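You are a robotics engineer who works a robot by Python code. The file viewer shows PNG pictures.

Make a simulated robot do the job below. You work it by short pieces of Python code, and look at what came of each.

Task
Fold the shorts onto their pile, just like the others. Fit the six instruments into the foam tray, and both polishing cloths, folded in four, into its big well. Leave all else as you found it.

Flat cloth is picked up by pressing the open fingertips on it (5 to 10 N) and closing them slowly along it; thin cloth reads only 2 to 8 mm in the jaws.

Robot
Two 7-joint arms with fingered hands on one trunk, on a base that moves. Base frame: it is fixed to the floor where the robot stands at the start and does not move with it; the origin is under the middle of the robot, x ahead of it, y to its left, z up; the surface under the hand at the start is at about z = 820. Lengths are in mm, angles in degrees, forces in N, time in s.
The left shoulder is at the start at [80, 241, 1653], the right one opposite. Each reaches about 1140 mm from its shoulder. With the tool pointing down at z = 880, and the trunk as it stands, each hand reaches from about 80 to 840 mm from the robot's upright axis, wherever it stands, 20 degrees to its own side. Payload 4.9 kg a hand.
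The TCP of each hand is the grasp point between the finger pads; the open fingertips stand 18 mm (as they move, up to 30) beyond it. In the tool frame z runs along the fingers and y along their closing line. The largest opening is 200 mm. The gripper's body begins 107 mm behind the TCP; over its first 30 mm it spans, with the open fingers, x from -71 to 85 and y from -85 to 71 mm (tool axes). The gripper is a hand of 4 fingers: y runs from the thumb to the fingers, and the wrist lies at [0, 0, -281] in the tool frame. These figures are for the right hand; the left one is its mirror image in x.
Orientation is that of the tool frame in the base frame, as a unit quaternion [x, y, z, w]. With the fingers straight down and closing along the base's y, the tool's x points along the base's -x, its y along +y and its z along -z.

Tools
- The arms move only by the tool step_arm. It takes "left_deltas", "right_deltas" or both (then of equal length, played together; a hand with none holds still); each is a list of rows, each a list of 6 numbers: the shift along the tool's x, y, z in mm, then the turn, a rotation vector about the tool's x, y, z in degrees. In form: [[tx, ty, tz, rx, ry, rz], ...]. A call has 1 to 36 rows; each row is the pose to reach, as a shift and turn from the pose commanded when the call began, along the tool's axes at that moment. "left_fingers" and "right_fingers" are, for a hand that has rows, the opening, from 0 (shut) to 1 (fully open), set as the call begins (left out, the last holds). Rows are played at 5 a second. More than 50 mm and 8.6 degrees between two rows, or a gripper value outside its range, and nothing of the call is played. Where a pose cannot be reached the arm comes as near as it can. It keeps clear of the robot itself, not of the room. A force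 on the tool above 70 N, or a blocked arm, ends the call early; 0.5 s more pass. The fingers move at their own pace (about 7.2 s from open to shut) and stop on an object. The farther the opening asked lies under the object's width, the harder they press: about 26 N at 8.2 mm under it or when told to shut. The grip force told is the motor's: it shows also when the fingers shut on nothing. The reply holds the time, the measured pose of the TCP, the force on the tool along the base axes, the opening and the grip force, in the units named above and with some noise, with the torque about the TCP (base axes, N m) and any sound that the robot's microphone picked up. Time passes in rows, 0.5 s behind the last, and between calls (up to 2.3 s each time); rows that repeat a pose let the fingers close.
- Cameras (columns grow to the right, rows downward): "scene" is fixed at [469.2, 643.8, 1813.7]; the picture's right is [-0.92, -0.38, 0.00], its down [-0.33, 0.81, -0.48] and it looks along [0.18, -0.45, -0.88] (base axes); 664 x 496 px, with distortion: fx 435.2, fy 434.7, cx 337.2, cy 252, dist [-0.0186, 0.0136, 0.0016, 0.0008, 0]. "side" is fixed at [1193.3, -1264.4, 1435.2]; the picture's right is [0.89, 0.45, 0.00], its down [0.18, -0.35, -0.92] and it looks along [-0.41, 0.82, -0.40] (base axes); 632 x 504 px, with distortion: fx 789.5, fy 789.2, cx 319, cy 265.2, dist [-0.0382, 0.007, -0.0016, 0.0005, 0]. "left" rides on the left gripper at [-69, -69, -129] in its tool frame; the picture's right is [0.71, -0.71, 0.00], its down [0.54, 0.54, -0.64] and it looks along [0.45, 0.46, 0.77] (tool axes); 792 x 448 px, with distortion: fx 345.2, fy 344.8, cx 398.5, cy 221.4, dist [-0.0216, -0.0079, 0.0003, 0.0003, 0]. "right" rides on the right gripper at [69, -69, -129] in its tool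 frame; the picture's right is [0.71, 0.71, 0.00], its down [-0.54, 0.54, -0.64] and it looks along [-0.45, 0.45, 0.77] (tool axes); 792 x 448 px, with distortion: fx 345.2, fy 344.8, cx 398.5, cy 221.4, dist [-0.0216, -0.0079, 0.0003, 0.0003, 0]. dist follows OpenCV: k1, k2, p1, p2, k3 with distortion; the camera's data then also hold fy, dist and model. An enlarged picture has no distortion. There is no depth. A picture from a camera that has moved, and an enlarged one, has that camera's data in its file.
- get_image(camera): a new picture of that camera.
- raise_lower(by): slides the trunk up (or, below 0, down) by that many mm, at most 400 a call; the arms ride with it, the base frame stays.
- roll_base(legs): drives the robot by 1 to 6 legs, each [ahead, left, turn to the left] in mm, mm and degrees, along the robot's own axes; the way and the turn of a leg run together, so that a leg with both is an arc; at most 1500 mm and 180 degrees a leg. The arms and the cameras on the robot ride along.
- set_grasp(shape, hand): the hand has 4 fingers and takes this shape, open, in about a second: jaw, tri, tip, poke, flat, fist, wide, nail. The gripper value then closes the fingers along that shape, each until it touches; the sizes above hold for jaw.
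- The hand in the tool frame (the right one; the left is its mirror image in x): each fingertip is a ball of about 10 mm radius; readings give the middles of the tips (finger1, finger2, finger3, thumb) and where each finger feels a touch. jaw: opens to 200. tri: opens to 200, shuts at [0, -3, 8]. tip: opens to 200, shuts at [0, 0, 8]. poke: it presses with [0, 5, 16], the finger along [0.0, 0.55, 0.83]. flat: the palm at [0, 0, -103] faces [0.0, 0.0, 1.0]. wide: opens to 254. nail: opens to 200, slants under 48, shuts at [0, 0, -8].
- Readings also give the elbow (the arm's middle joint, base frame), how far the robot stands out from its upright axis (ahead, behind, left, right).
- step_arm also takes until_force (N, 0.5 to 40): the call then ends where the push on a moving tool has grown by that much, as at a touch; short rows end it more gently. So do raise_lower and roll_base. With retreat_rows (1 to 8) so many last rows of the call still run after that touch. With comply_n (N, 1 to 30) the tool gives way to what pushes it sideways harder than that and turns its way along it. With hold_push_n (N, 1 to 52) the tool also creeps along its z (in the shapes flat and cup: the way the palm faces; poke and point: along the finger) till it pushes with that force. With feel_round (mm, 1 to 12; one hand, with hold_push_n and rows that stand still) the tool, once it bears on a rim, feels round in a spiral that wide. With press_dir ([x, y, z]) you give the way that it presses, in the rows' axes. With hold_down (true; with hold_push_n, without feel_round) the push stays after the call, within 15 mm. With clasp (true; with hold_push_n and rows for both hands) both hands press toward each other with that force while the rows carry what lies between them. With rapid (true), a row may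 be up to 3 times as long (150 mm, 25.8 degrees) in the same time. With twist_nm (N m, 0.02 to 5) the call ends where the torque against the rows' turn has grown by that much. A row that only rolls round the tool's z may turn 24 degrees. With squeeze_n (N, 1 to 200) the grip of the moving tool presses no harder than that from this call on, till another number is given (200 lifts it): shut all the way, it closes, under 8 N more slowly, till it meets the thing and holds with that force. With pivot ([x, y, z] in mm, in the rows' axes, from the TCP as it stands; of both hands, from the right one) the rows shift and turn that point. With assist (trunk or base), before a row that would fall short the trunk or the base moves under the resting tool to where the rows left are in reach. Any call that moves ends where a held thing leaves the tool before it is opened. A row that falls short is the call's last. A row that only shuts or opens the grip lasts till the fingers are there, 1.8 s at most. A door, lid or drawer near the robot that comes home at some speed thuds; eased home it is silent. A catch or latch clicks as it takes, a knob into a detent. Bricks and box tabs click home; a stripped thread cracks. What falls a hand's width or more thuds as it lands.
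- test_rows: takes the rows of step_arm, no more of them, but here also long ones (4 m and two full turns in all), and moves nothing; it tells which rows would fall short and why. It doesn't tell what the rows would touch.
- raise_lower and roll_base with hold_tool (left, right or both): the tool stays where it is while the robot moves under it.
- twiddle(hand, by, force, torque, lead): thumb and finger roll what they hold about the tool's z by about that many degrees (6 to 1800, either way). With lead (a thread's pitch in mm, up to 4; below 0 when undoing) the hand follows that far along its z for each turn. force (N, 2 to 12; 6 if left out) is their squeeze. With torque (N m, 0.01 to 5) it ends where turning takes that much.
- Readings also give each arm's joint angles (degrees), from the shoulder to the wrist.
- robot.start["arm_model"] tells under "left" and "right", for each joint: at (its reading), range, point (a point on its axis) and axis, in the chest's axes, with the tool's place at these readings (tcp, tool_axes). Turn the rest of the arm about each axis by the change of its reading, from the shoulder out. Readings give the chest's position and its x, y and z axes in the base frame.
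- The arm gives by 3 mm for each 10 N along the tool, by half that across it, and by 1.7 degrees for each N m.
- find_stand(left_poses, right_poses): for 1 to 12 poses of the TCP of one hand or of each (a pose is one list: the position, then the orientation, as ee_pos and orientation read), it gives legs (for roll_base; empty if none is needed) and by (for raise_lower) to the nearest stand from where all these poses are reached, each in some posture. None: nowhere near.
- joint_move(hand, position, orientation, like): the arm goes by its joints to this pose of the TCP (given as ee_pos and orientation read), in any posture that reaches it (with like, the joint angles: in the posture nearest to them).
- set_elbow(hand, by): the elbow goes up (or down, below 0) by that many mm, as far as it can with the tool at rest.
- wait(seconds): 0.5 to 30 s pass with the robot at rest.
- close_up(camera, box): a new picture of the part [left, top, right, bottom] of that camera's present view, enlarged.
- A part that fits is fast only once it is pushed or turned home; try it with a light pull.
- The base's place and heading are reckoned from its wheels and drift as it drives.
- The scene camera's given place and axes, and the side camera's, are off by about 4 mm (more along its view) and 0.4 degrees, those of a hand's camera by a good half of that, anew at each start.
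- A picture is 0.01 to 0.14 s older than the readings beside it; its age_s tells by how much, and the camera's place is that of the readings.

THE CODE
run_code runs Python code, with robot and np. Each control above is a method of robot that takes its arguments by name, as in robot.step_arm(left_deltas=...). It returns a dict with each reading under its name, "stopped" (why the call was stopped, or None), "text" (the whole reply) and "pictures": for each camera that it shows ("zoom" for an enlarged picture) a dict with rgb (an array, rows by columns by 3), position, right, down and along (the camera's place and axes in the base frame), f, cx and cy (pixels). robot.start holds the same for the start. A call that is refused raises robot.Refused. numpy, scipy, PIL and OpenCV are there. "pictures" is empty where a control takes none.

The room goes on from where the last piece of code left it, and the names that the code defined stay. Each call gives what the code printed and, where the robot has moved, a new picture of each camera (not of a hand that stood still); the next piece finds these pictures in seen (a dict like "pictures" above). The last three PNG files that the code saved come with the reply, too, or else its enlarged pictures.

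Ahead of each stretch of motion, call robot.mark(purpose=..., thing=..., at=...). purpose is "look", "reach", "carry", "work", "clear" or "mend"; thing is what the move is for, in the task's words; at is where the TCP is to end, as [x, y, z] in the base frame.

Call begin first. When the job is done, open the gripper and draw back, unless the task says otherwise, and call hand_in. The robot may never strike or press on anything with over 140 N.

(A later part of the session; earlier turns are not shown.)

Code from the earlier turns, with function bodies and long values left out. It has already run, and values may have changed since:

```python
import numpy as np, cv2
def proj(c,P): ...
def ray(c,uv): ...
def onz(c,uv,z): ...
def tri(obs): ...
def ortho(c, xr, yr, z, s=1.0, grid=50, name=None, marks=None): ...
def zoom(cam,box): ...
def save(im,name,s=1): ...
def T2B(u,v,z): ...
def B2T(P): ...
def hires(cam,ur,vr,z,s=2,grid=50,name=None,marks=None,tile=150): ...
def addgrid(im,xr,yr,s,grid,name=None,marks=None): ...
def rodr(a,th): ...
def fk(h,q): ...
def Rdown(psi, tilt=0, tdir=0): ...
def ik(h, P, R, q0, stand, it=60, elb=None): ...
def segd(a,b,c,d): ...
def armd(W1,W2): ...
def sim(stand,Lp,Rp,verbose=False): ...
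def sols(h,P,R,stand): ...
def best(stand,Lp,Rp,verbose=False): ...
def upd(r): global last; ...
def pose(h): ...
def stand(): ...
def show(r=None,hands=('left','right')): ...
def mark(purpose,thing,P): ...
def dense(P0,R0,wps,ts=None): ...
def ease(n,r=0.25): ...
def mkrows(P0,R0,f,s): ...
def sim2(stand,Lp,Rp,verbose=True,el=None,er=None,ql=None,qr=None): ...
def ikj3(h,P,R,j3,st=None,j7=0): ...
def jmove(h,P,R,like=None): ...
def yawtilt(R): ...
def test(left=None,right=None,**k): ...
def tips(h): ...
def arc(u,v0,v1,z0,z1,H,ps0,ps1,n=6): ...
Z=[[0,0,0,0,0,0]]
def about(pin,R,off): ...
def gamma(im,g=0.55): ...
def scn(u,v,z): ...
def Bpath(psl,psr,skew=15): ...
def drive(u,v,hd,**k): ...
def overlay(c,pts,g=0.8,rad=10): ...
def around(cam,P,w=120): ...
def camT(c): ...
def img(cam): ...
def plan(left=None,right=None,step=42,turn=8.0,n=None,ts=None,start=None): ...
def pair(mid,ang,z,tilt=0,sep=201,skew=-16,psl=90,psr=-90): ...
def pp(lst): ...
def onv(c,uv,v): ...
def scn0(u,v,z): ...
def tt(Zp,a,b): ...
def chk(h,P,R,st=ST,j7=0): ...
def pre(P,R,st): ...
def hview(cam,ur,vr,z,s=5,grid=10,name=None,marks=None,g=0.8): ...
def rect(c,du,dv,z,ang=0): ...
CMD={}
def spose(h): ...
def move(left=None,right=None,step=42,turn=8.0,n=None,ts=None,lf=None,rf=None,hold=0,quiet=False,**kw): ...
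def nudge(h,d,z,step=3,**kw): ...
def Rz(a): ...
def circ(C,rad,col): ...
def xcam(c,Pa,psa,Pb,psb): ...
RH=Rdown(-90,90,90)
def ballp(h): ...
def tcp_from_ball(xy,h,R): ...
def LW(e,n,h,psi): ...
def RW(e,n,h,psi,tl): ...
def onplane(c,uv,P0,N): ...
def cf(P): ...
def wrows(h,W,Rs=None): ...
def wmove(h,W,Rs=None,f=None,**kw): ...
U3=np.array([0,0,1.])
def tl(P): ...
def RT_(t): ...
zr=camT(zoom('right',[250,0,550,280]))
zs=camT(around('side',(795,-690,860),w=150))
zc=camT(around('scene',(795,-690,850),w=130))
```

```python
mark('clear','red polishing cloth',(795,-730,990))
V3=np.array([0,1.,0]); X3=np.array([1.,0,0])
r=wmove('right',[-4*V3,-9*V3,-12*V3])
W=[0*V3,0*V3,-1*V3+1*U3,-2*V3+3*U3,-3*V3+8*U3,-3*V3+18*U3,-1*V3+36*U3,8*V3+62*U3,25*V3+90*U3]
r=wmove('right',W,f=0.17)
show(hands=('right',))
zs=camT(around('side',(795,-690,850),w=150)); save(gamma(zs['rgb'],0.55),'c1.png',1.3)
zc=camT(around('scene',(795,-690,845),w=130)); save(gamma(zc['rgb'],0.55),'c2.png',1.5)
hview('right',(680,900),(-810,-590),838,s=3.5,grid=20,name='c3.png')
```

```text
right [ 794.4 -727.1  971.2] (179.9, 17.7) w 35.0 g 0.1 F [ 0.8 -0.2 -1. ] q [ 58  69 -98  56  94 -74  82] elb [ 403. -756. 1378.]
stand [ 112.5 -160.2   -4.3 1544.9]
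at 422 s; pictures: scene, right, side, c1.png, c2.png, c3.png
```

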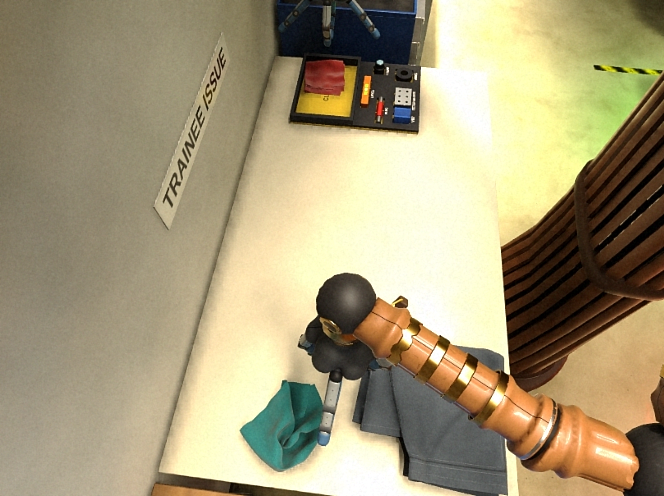

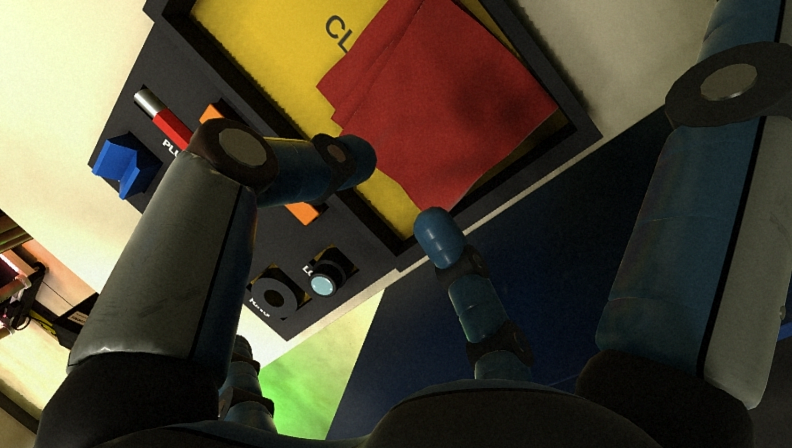

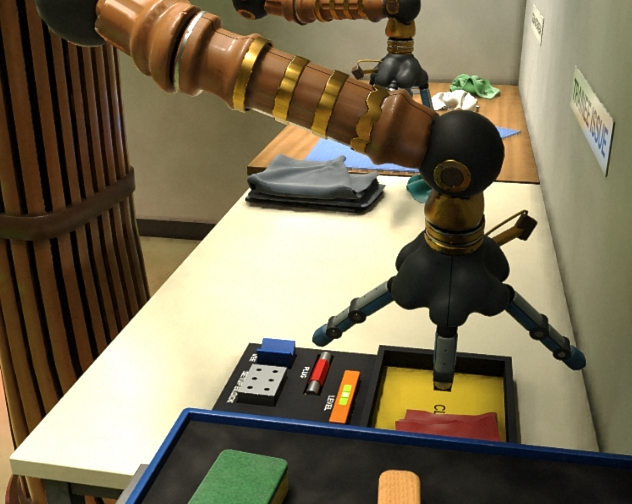

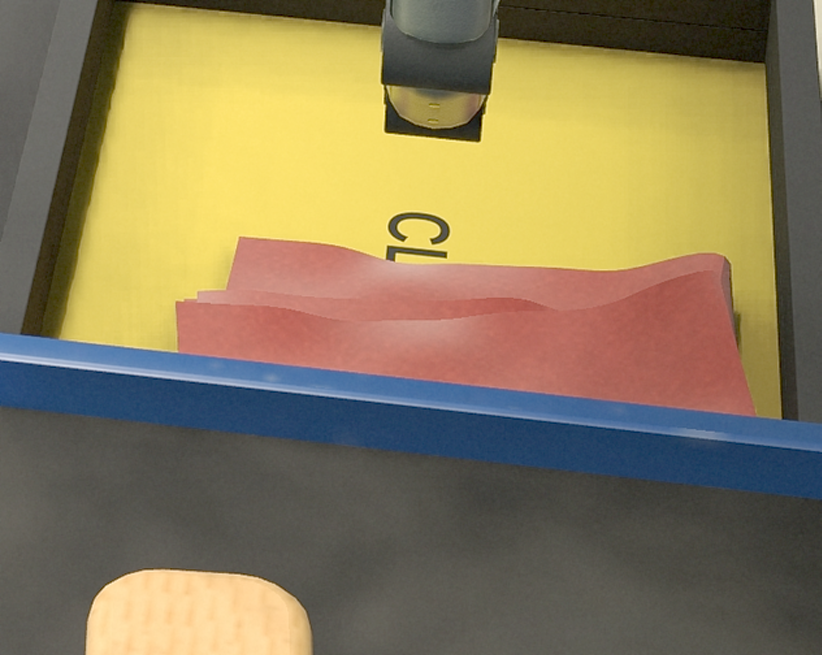

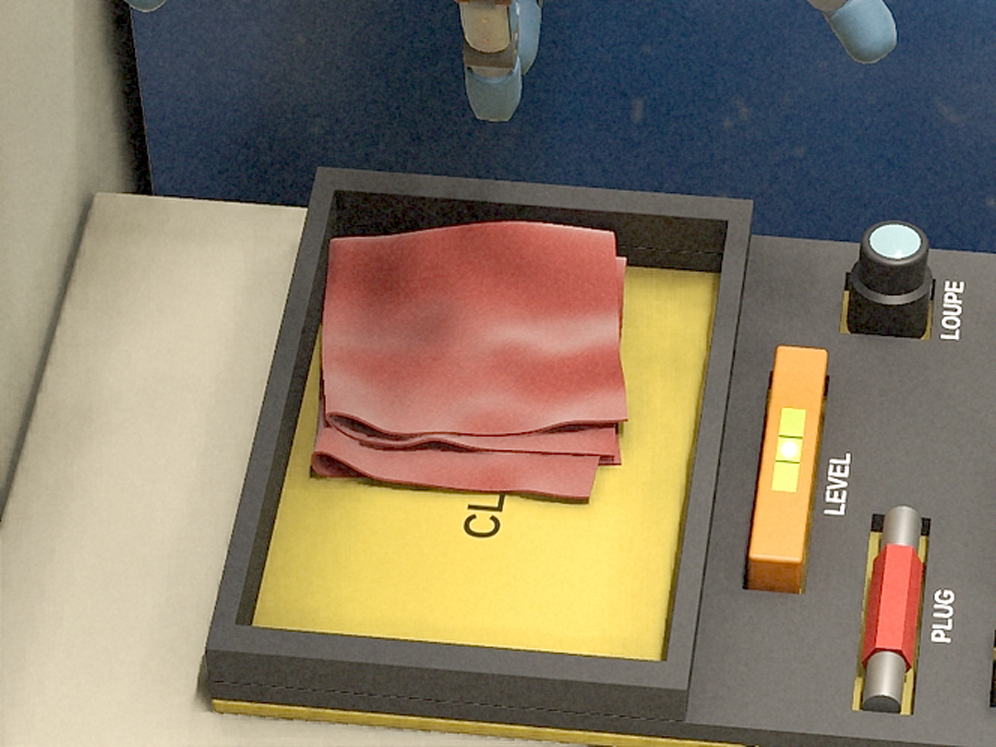

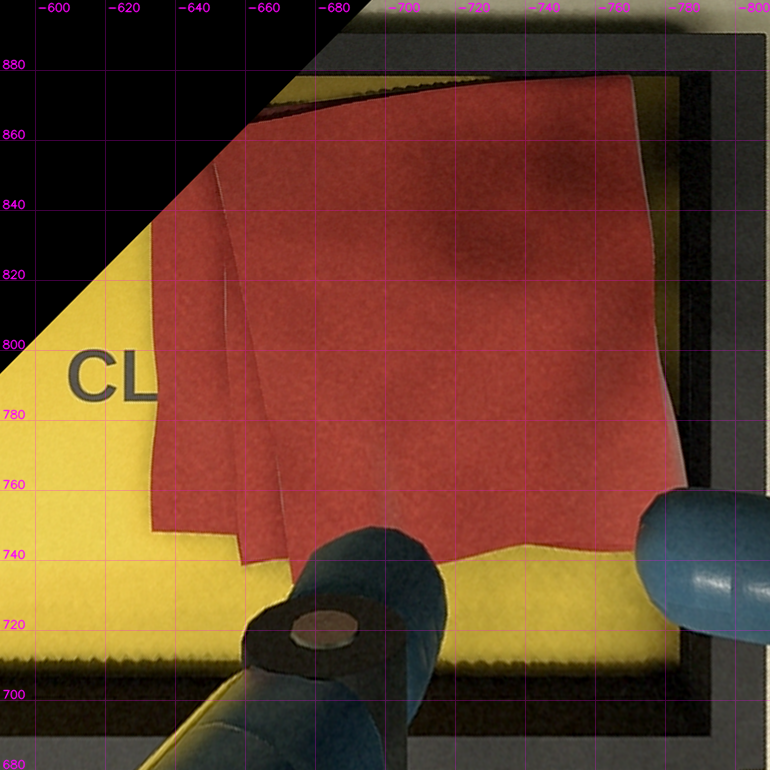

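```python
zl=camT(zoom('left',[320,125,510,290])); save(gamma(zl['rgb'],0.6),'c1.png',1.7)
hires('scene',(650,860),(270,490),825,s=4.5,grid=20,name='c2.png',tile=110)
hview('left',(650,800),(260,400),824,s=6.5,grid=10,name='c3.png')
```

```text
at 422 s; pictures: c1.png, c2.png, c3.png
```

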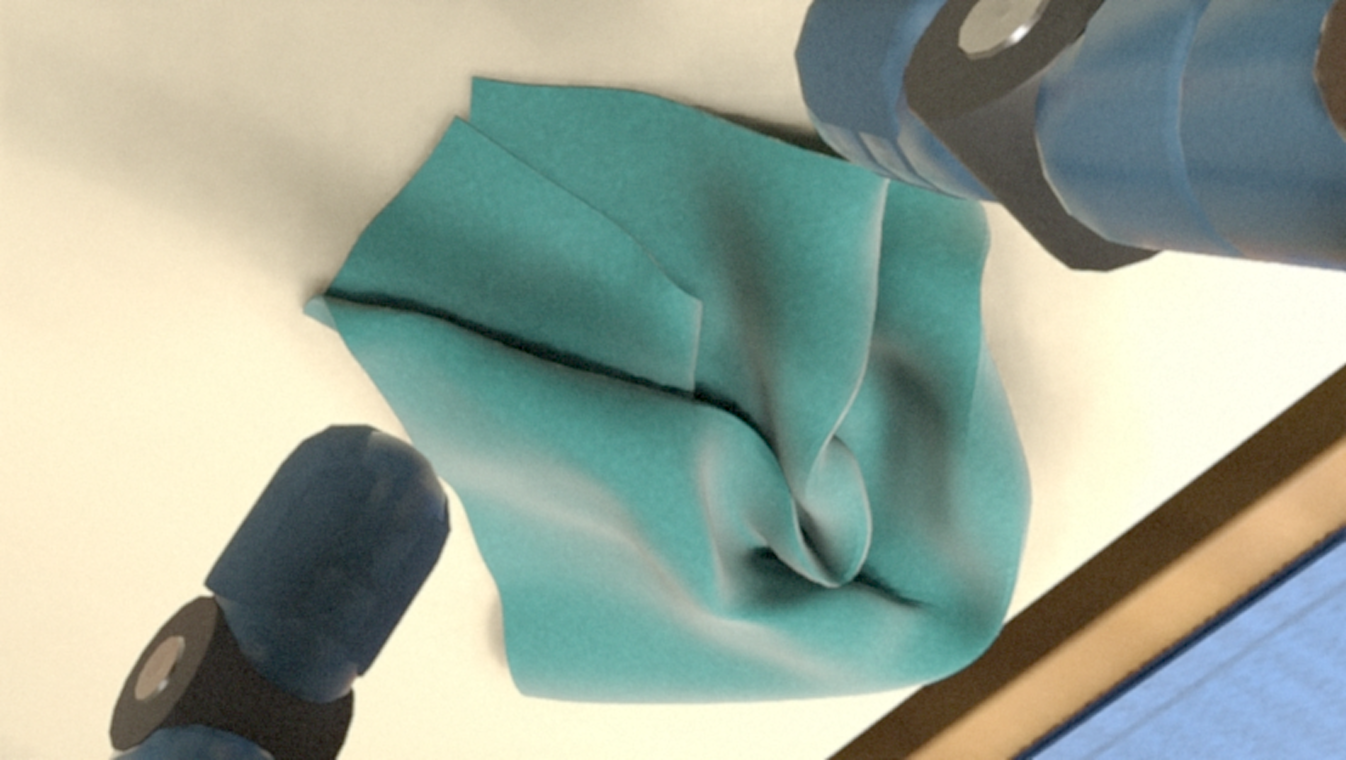

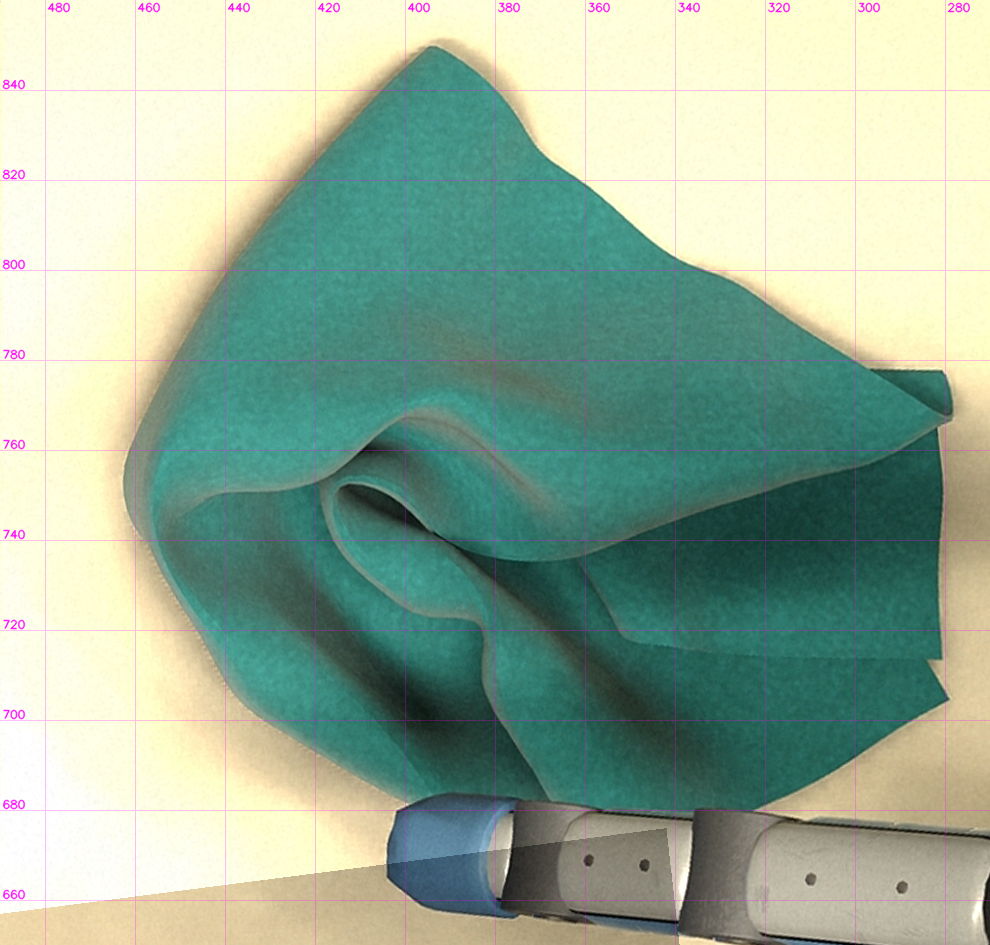

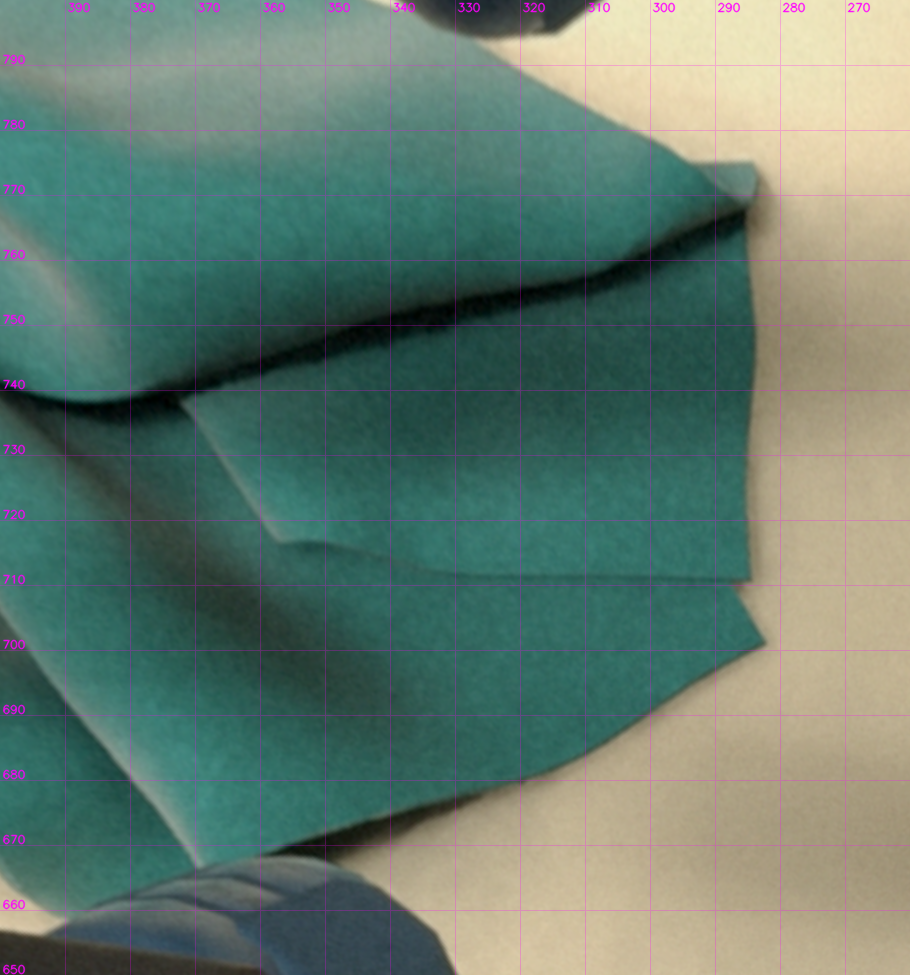

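```python
mark('reach','teal polishing cloth, free corner',(684,309,846))
Lp=[(np.array([660,285,960.]),Rdown(-95)),(np.array([680,305,910.]),Rdown(-91)),(np.array([685,309,872.]),Rdown(-90))]
Rp=[(np.array([740,-600,1050.]),Rdown(-150,35,90)),(np.array([650,-430,1065.]),Rdown(-110,70,90)),(np.array([585,-300,1035.]),RH)]
t=test(left=Lp,right=Rp,turn=7); print(t['text'][:300])
if 'short' not in t['text']:
    r=move(left=Lp,right=Rp,turn=6.5,step=36,lf=0.08,hold=1)
    show(); print(tips('left'))
    hview('left',(650,800),(260,400),824,s=6,grid=10,name='c3.png',marks=[np.array([701,309,824.])])
```

```text
20 rows; every row is in reach
every row is in reach
left fingertips at the last pose, as now bent (base frame): [[614.0, 345.0, 886.0], [612.0, 497.0, 864.0], [534.0, 626.0, 885.0], [536.0, 475.0, 864.0]]
right fingertips at the last pose, as now bent (base frame): [[649.0, -142.0, 1184.0], [668.0, -113.0, 1038.0], [649.0, -141.
stopped: None | t 427.5
left [686.2 308.7 871.4] (-90.2, 0.4) w 15.6 g 0.1 F [-2.7 -1.1 -0.6] q [  88   49 -103   92   48  -82   17] elb [ 289.  396. 1243.]
right [ 584.4 -301.5 1035.8] (-90.1, 89.9) w 35.0 g 0.1 F [ 4.4  0.9 -0.8] q [  97   25 -107   89  115  -86   -8] elb [ 178. -591. 1135.]
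stand [ 112.5 -160.2   -4.3 1545. ]
  > left joints allow a turn about the tool's z of: [210.0, -190.0]
  > right joints allow a turn about the tool's z of: [210.0, -160.0]
left [686.2 308.7 871.4] (-90.2, 0.4) w 15.6 g 0.1 F [-2.7 -1.1 -0.6] q [  88   49 -103   92   48  -82   17] elb [ 289.  396. 1243.]
right [ 584.4 -301.5 1035.8] (-90.1, 89.9) w 35.0 g 0.1 F [ 4.4  0.9 -0.8] q [  97   25 -107   89  115  -86   -8] elb [ 178. -591. 1135.]
stand [ 112.5 -160.2   -4.3 1545. ]
[[685.75591703 163.07874605 883.77894461]
 [703.83456863 308.30493143 863.40647696]
 [686.83657165 454.87324683 885.32215673]
 [669.33231646 308.69879117 862.88737204]]
at 427 s; pictures: scene, right, left, side, c3.png
```

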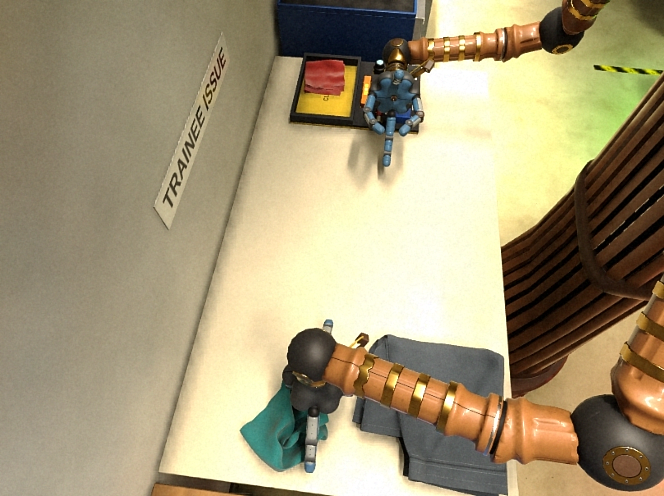

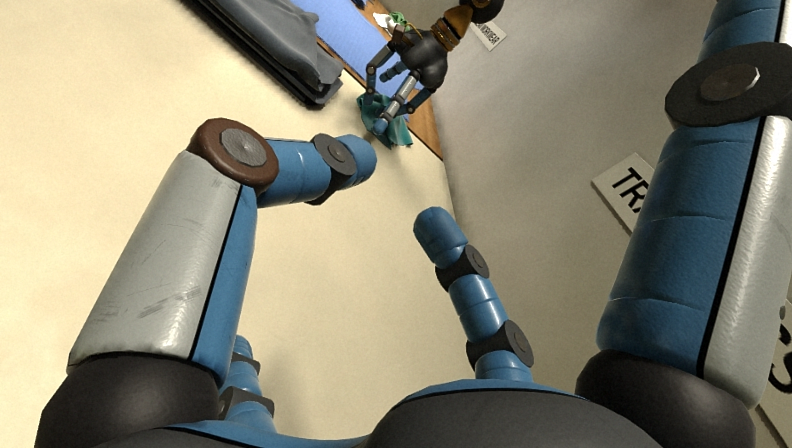

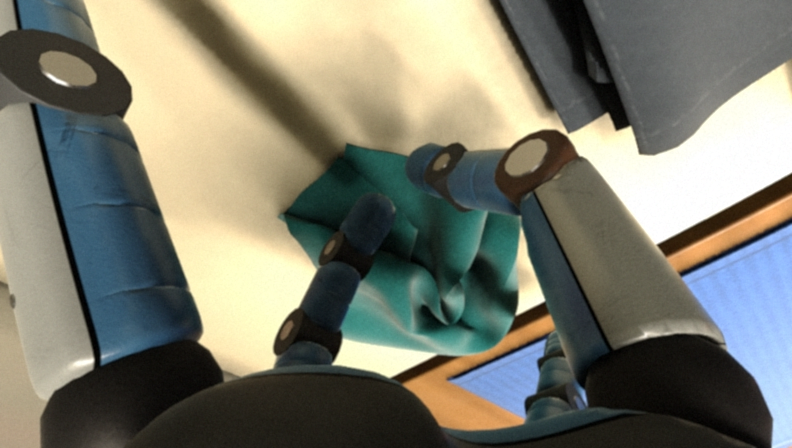

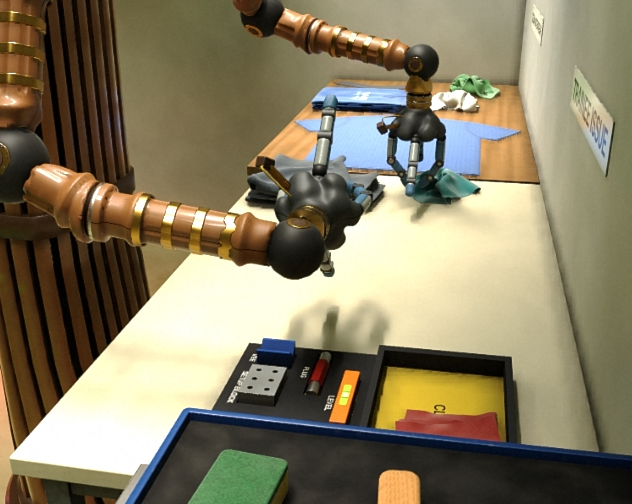

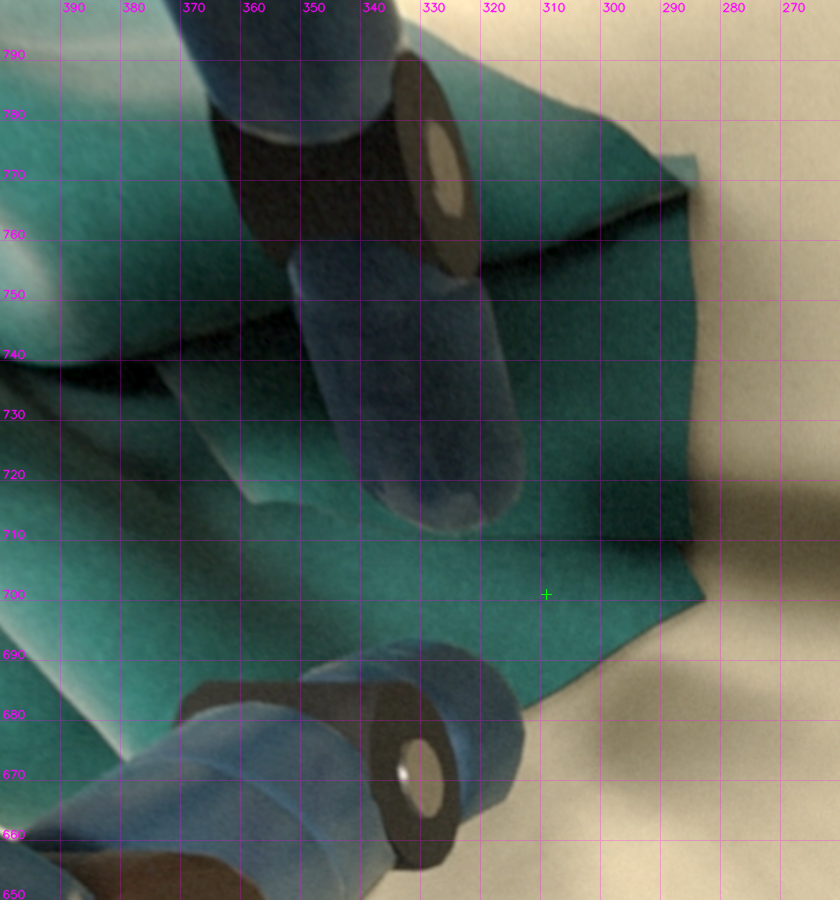

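```python
r=nudge('left',(-8.5,0),846,step=13)
r=upd(robot.step_arm(left_deltas=Z*5,hold_push_n=5))
show(hands=('left',))
mark('work','teal polishing cloth, slide clear of the shorts',(700,145,840))
CMD['left']=(pose('left')[0],Rdown(-90))
W=[np.array([22*k/11,-165*k/11,0]) for k in (0.3,1,2,3,4,5,6,7,8,9,10,10.7,11)]
r=wmove('left',W,hold_push_n=5)
CMD['left']=(pose('left')[0],Rdown(-90))
show(hands=('left',))
hview('left',(650,880),(90,340),824,s=3.5,grid=10,name='c3.png')
zl=camT(zoom('left',[250,80,560,400])); save(gamma(zl['rgb'],0.6),'c1.png',1.4)
```

```text
stopped: None | t 429.2
left [678.1 308.6 846. ] (-90.2, 0.4) w 15.6 g 0.1 F [-3.1 -1.9  0.7] q [  89   47 -105   90   46  -80   16] elb [ 284.  388. 1234.]
stand [ 112.5 -160.2   -4.3 1545. ]
  > left joints allow a turn about the tool's z of: [210.0, -190.0]
left [679.  308.2 839.5] (-90.2, 0.2) w 16.3 g 0.0 F [-0.8  0.2  2.2] q [  88   47 -105   89   46  -79   16] elb [ 285.  385. 1231.]
stand [ 112.5 -160.2   -4.3 1545. ]
left [700.6 143.  840.4] (-90.2, 0.4) w 16.3 g 0.1 F [-2.5  1.9  6.5] q [  77   39 -103   94   38  -85   30] elb [ 332.  323. 1192.]
stand [ 112.5 -160.2   -4.3 1545. ]
at 434 s; pictures: scene, right, left, side, c3.png, c1.png
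```

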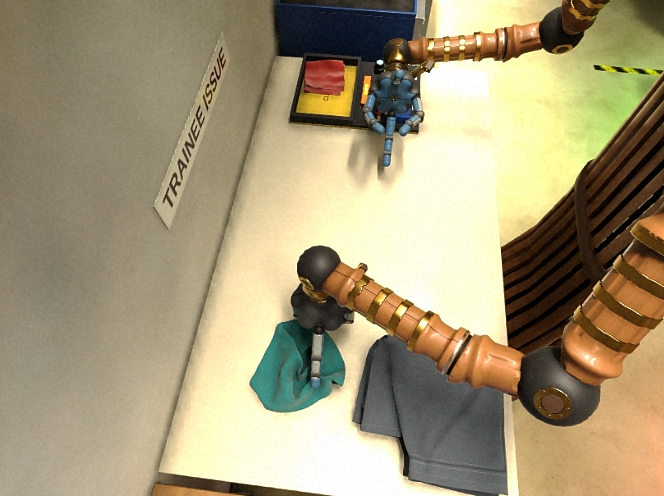

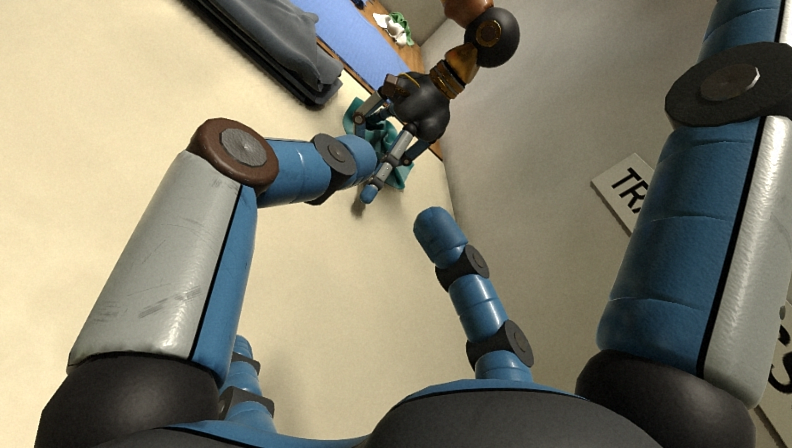

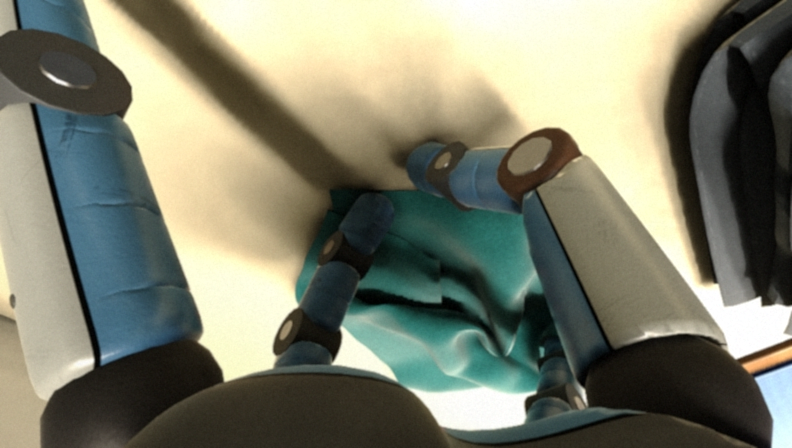

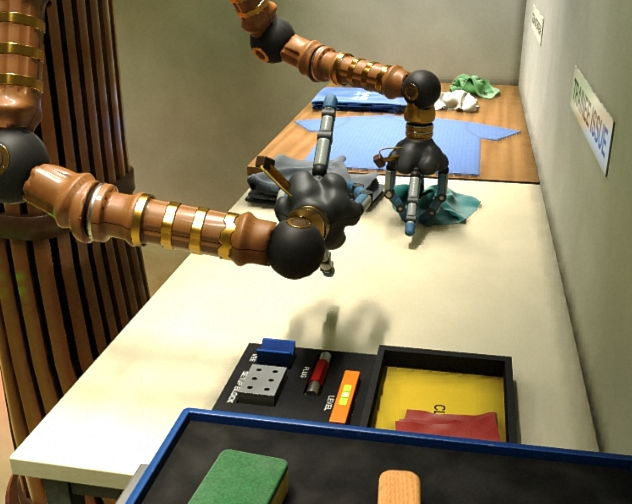

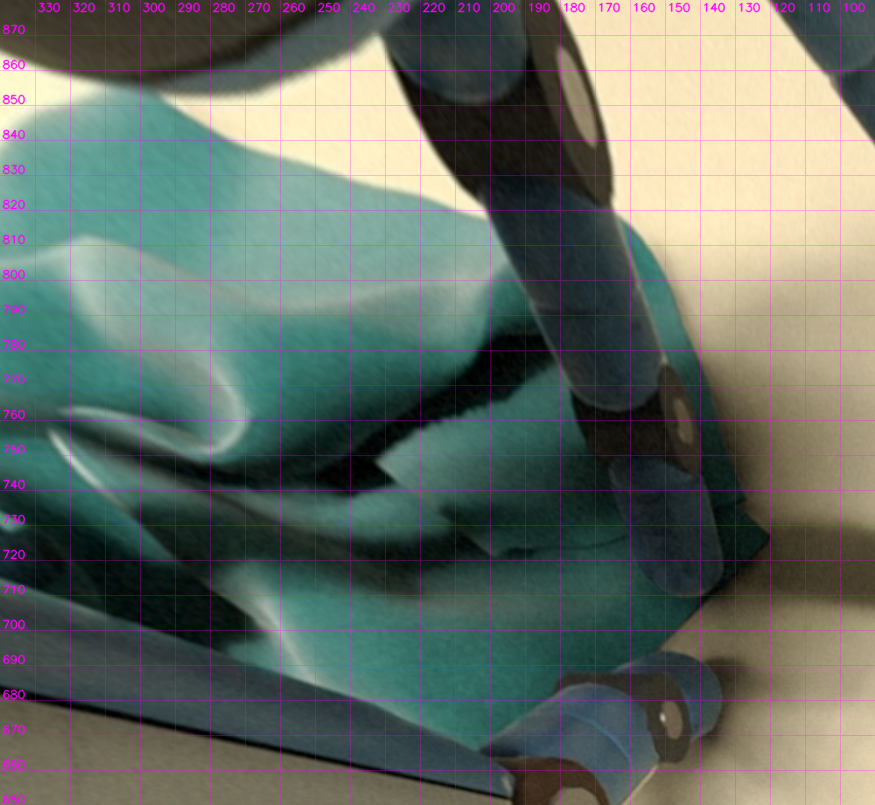

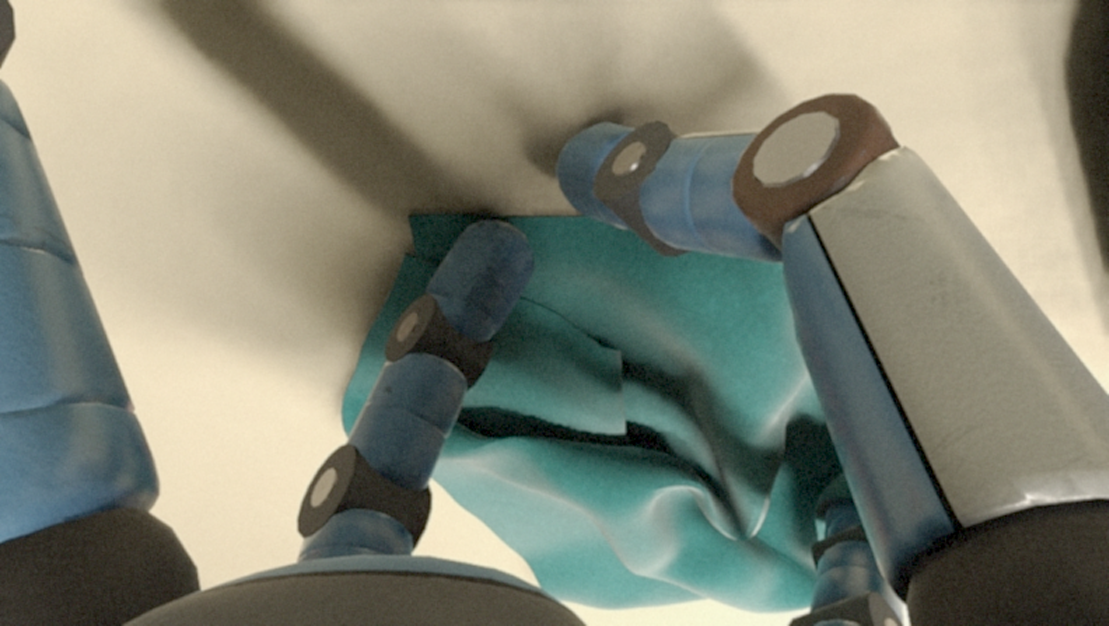

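```python
PT=np.array([711.2,148,846.])
mark('reach','teal polishing cloth, free corner',PT)
p=CMD['left'][0]
r=move(left=[(p+[0,0,12],Rdown(-90)),(np.array([704,145,882.]),Rdown(-105)),(PT+[0,0,26],Rdown(-139))],step=14,turn=7,hold=0)
r=upd(robot.step_arm(left_deltas=Z*2,left_fingers=0.15))
show(hands=('left',)); T=tips('left'); print(T)
hview('left',(660,790),(95,225),824,s=7,grid=10,name='c3.png',marks=[np.array([T[1][0],T[1][1],824]),np.array([T[3][0],T[3][1],824])])
```

```text
stopped: None | t 436.4
left [710.6 147.3 869.7] (-139.1, 0.3) w 17.9 g 0.2 F [-2.9 -0.9 -0.2] q [  72   51 -108   96   49  -80  -10] elb [ 375.  373. 1254.]
stand [ 112.5 -160.2   -4.3 1544.7]
  > left joints allow a turn about the tool's z of: [180.0, -220.0]
left [710.6 147.5 869.7] (-139.0, 0.3) w 30.0 g 0.1 F [-2.8 -0.8 -0.5] q [  72   51 -108   96   49  -80  -10] elb [ 375.  373. 1254.]
stand [ 112.5 -160.2   -4.3 1544.7]
[[600.65941293  52.13755581 882.97319949]
 [725.94061508 129.39182966 861.31361592]
 [821.16773021 243.24904219 882.72463409]
 [694.44291127 166.27131824 861.99035619]]
at 437 s; pictures: scene, left, side, c3.png
```

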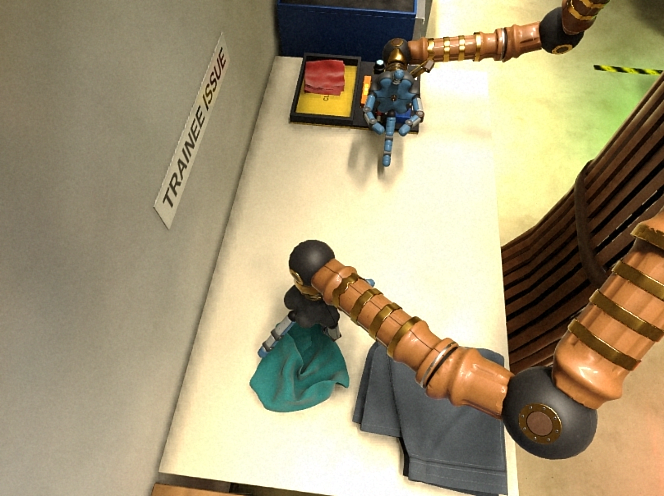

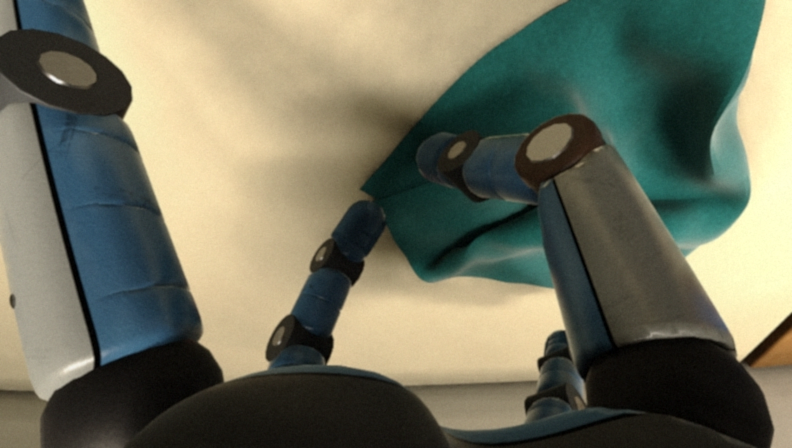

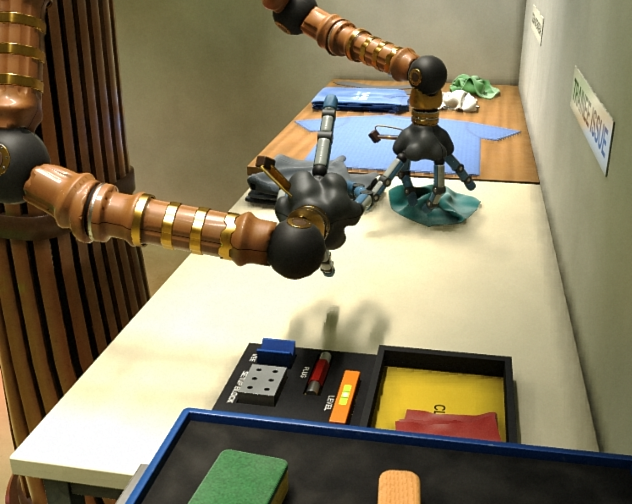

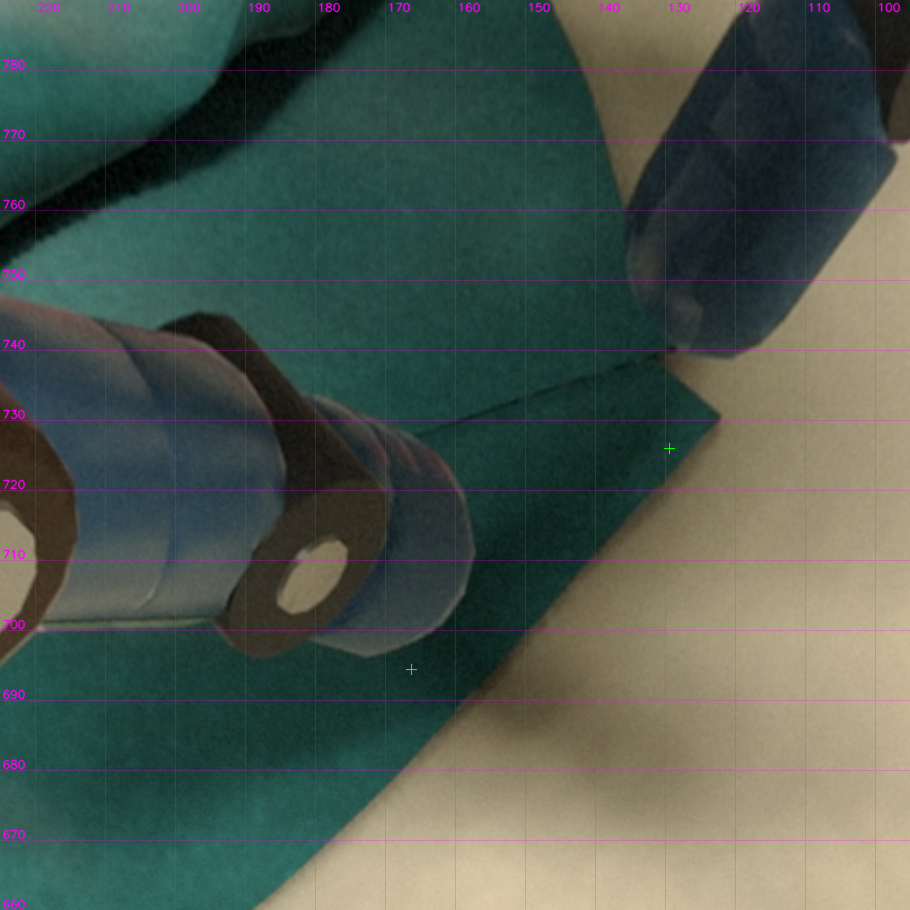

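```python
P0=CMD['left'][0]
r=move(left=[(np.array([P0[0]+2.6,P0[1]+1.3,846.5]),Rdown(-137.5))],step=13)
r=upd(robot.step_arm(left_deltas=Z*6,hold_push_n=7))
show(hands=('left',)); print(tips('left'))
r=upd(robot.step_arm(left_deltas=Z*9,left_fingers=0,hold_push_n=7,squeeze_n=16))
show(hands=('left',)); print(r['left_fingertips'])
CMD['left']=(pose('left')[0],Rdown(-137.5))
zl=zoom('left',[300,100,500,270]); save(gamma(zl['rgb'],0.5),'c1.png',1.4)
z=around('side',(712,150,840),w=70); save(gamma(z['rgb'],0.6),'c2.png',1.4)
```

```text
stopped: None | t 438.0
left [713.6 148.9 844.1] (-137.7, 0.1) w 30.0 g 0.1 F [-2.4 -1.  -0.1] q [  72   50 -109   92   48  -77  -10] elb [ 377.  365. 1247.]
stand [ 112.5 -160.2   -4.3 1545.2]
  > left joints allow a turn about the tool's z of: [180.0, -220.0]
left [713.4 149.3 839.8] (-137.7, 0.1) w 29.6 g 0.0 F [-1.8 -0.1  7.8] q [  71   50 -109   92   48  -76  -11] elb [ 378.  363. 1246.]
stand [ 112.5 -160.2   -4.3 1545.2]
[[605.68535171  51.41656958 852.95446758]
 [729.1837235  131.53913381 831.47734332]
 [821.67914463 247.61611422 852.94433398]
 [698.17227449 166.05476928 831.62204425]]
left [713.7 149.2 840.8] (-137.7, 0.1) w 0.0 g 15.0 F [-3.5  0.3  7.1] q [  71   50 -109   92   48  -76  -11] elb [ 377.  363. 1246.]
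stand [ 112.5 -160.2   -4.3 1545.2]
[[-124.0, -0.3, 3.6], [0.0, 10.3, 8.5], [129.5, -0.1, 0.3], [-0.3, -8.1, 9.8]]
at 443 s; pictures: scene, left, side, c1.png, c2.png
```

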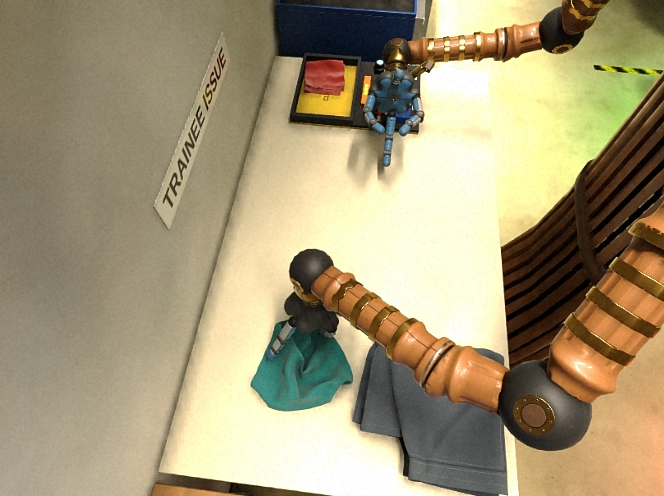

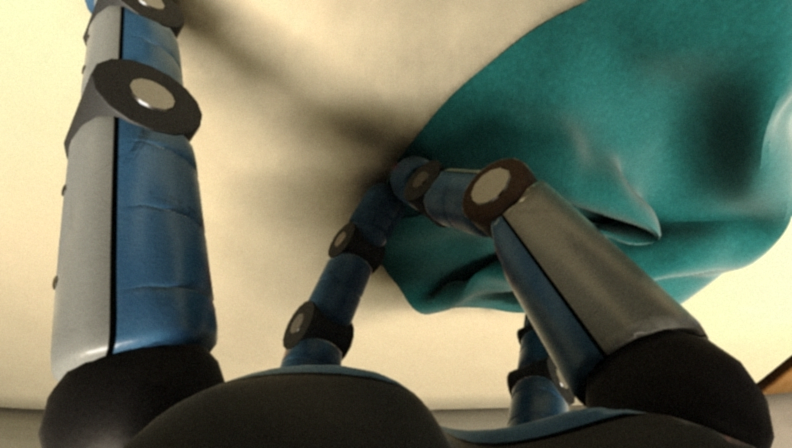

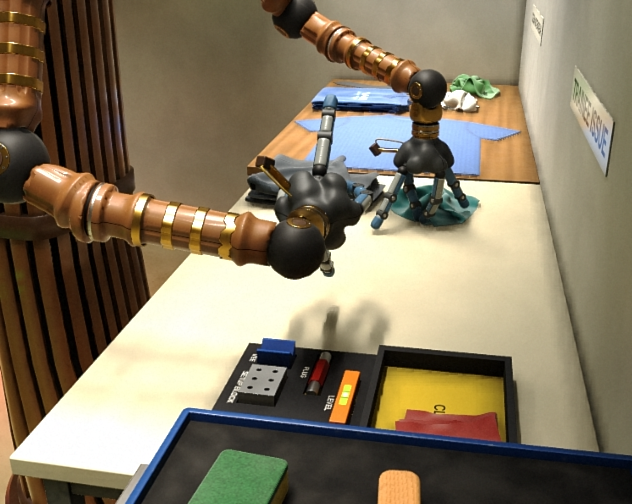

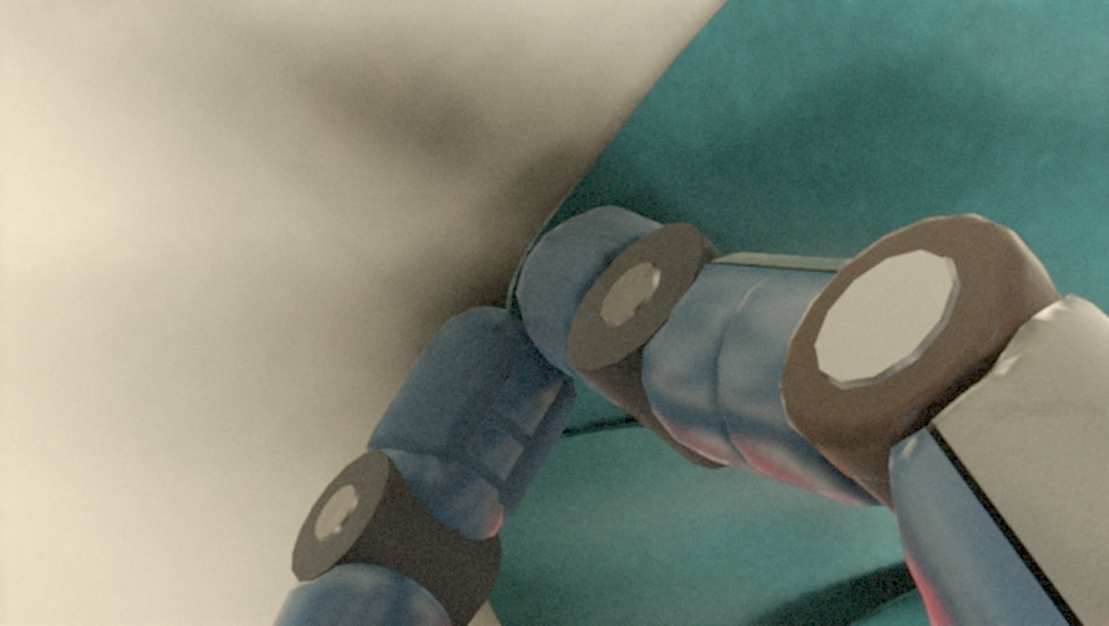

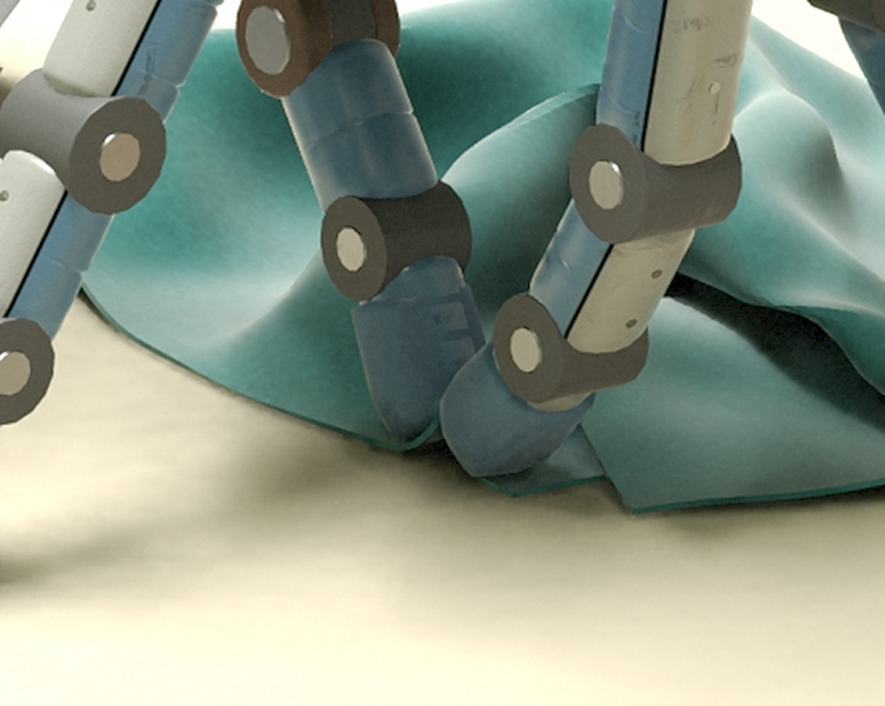

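```python
p=CMD['left'][0]
r=move(left=[(p+[0,0,28],Rdown(-137.5))],step=10)
show(hands=('left',))
hview('left',(660,790),(95,225),824,s=7,grid=10,name='c1.png')
z=around('side',(712,150,845),w=70); save(gamma(z['rgb'],0.6),'c2.png',1.4)
```

```text
stopped: None | t 444.3
left [713.8 149.3 865.8] (-137.7, 0.1) w 0.0 g 16.3 F [-1.6 -0.1 -2.5] q [  72   51 -108   95   48  -79  -10] elb [ 376.  371. 1253.]
stand [ 112.5 -160.2   -4.3 1545.2]
  > left joints allow a turn about the tool's z of: [190.0, -220.0]
left [713.8 149.3 865.8] (-137.7, 0.1) w 0.0 g 16.3 F [-1.6 -0.1 -2.5] q [  72   51 -108   95   48  -79  -10] elb [ 376.  371. 1253.]
stand [ 112.5 -160.2   -4.3 1545.2]
at 444 s; pictures: scene, left, side, c1.png, c2.png
```

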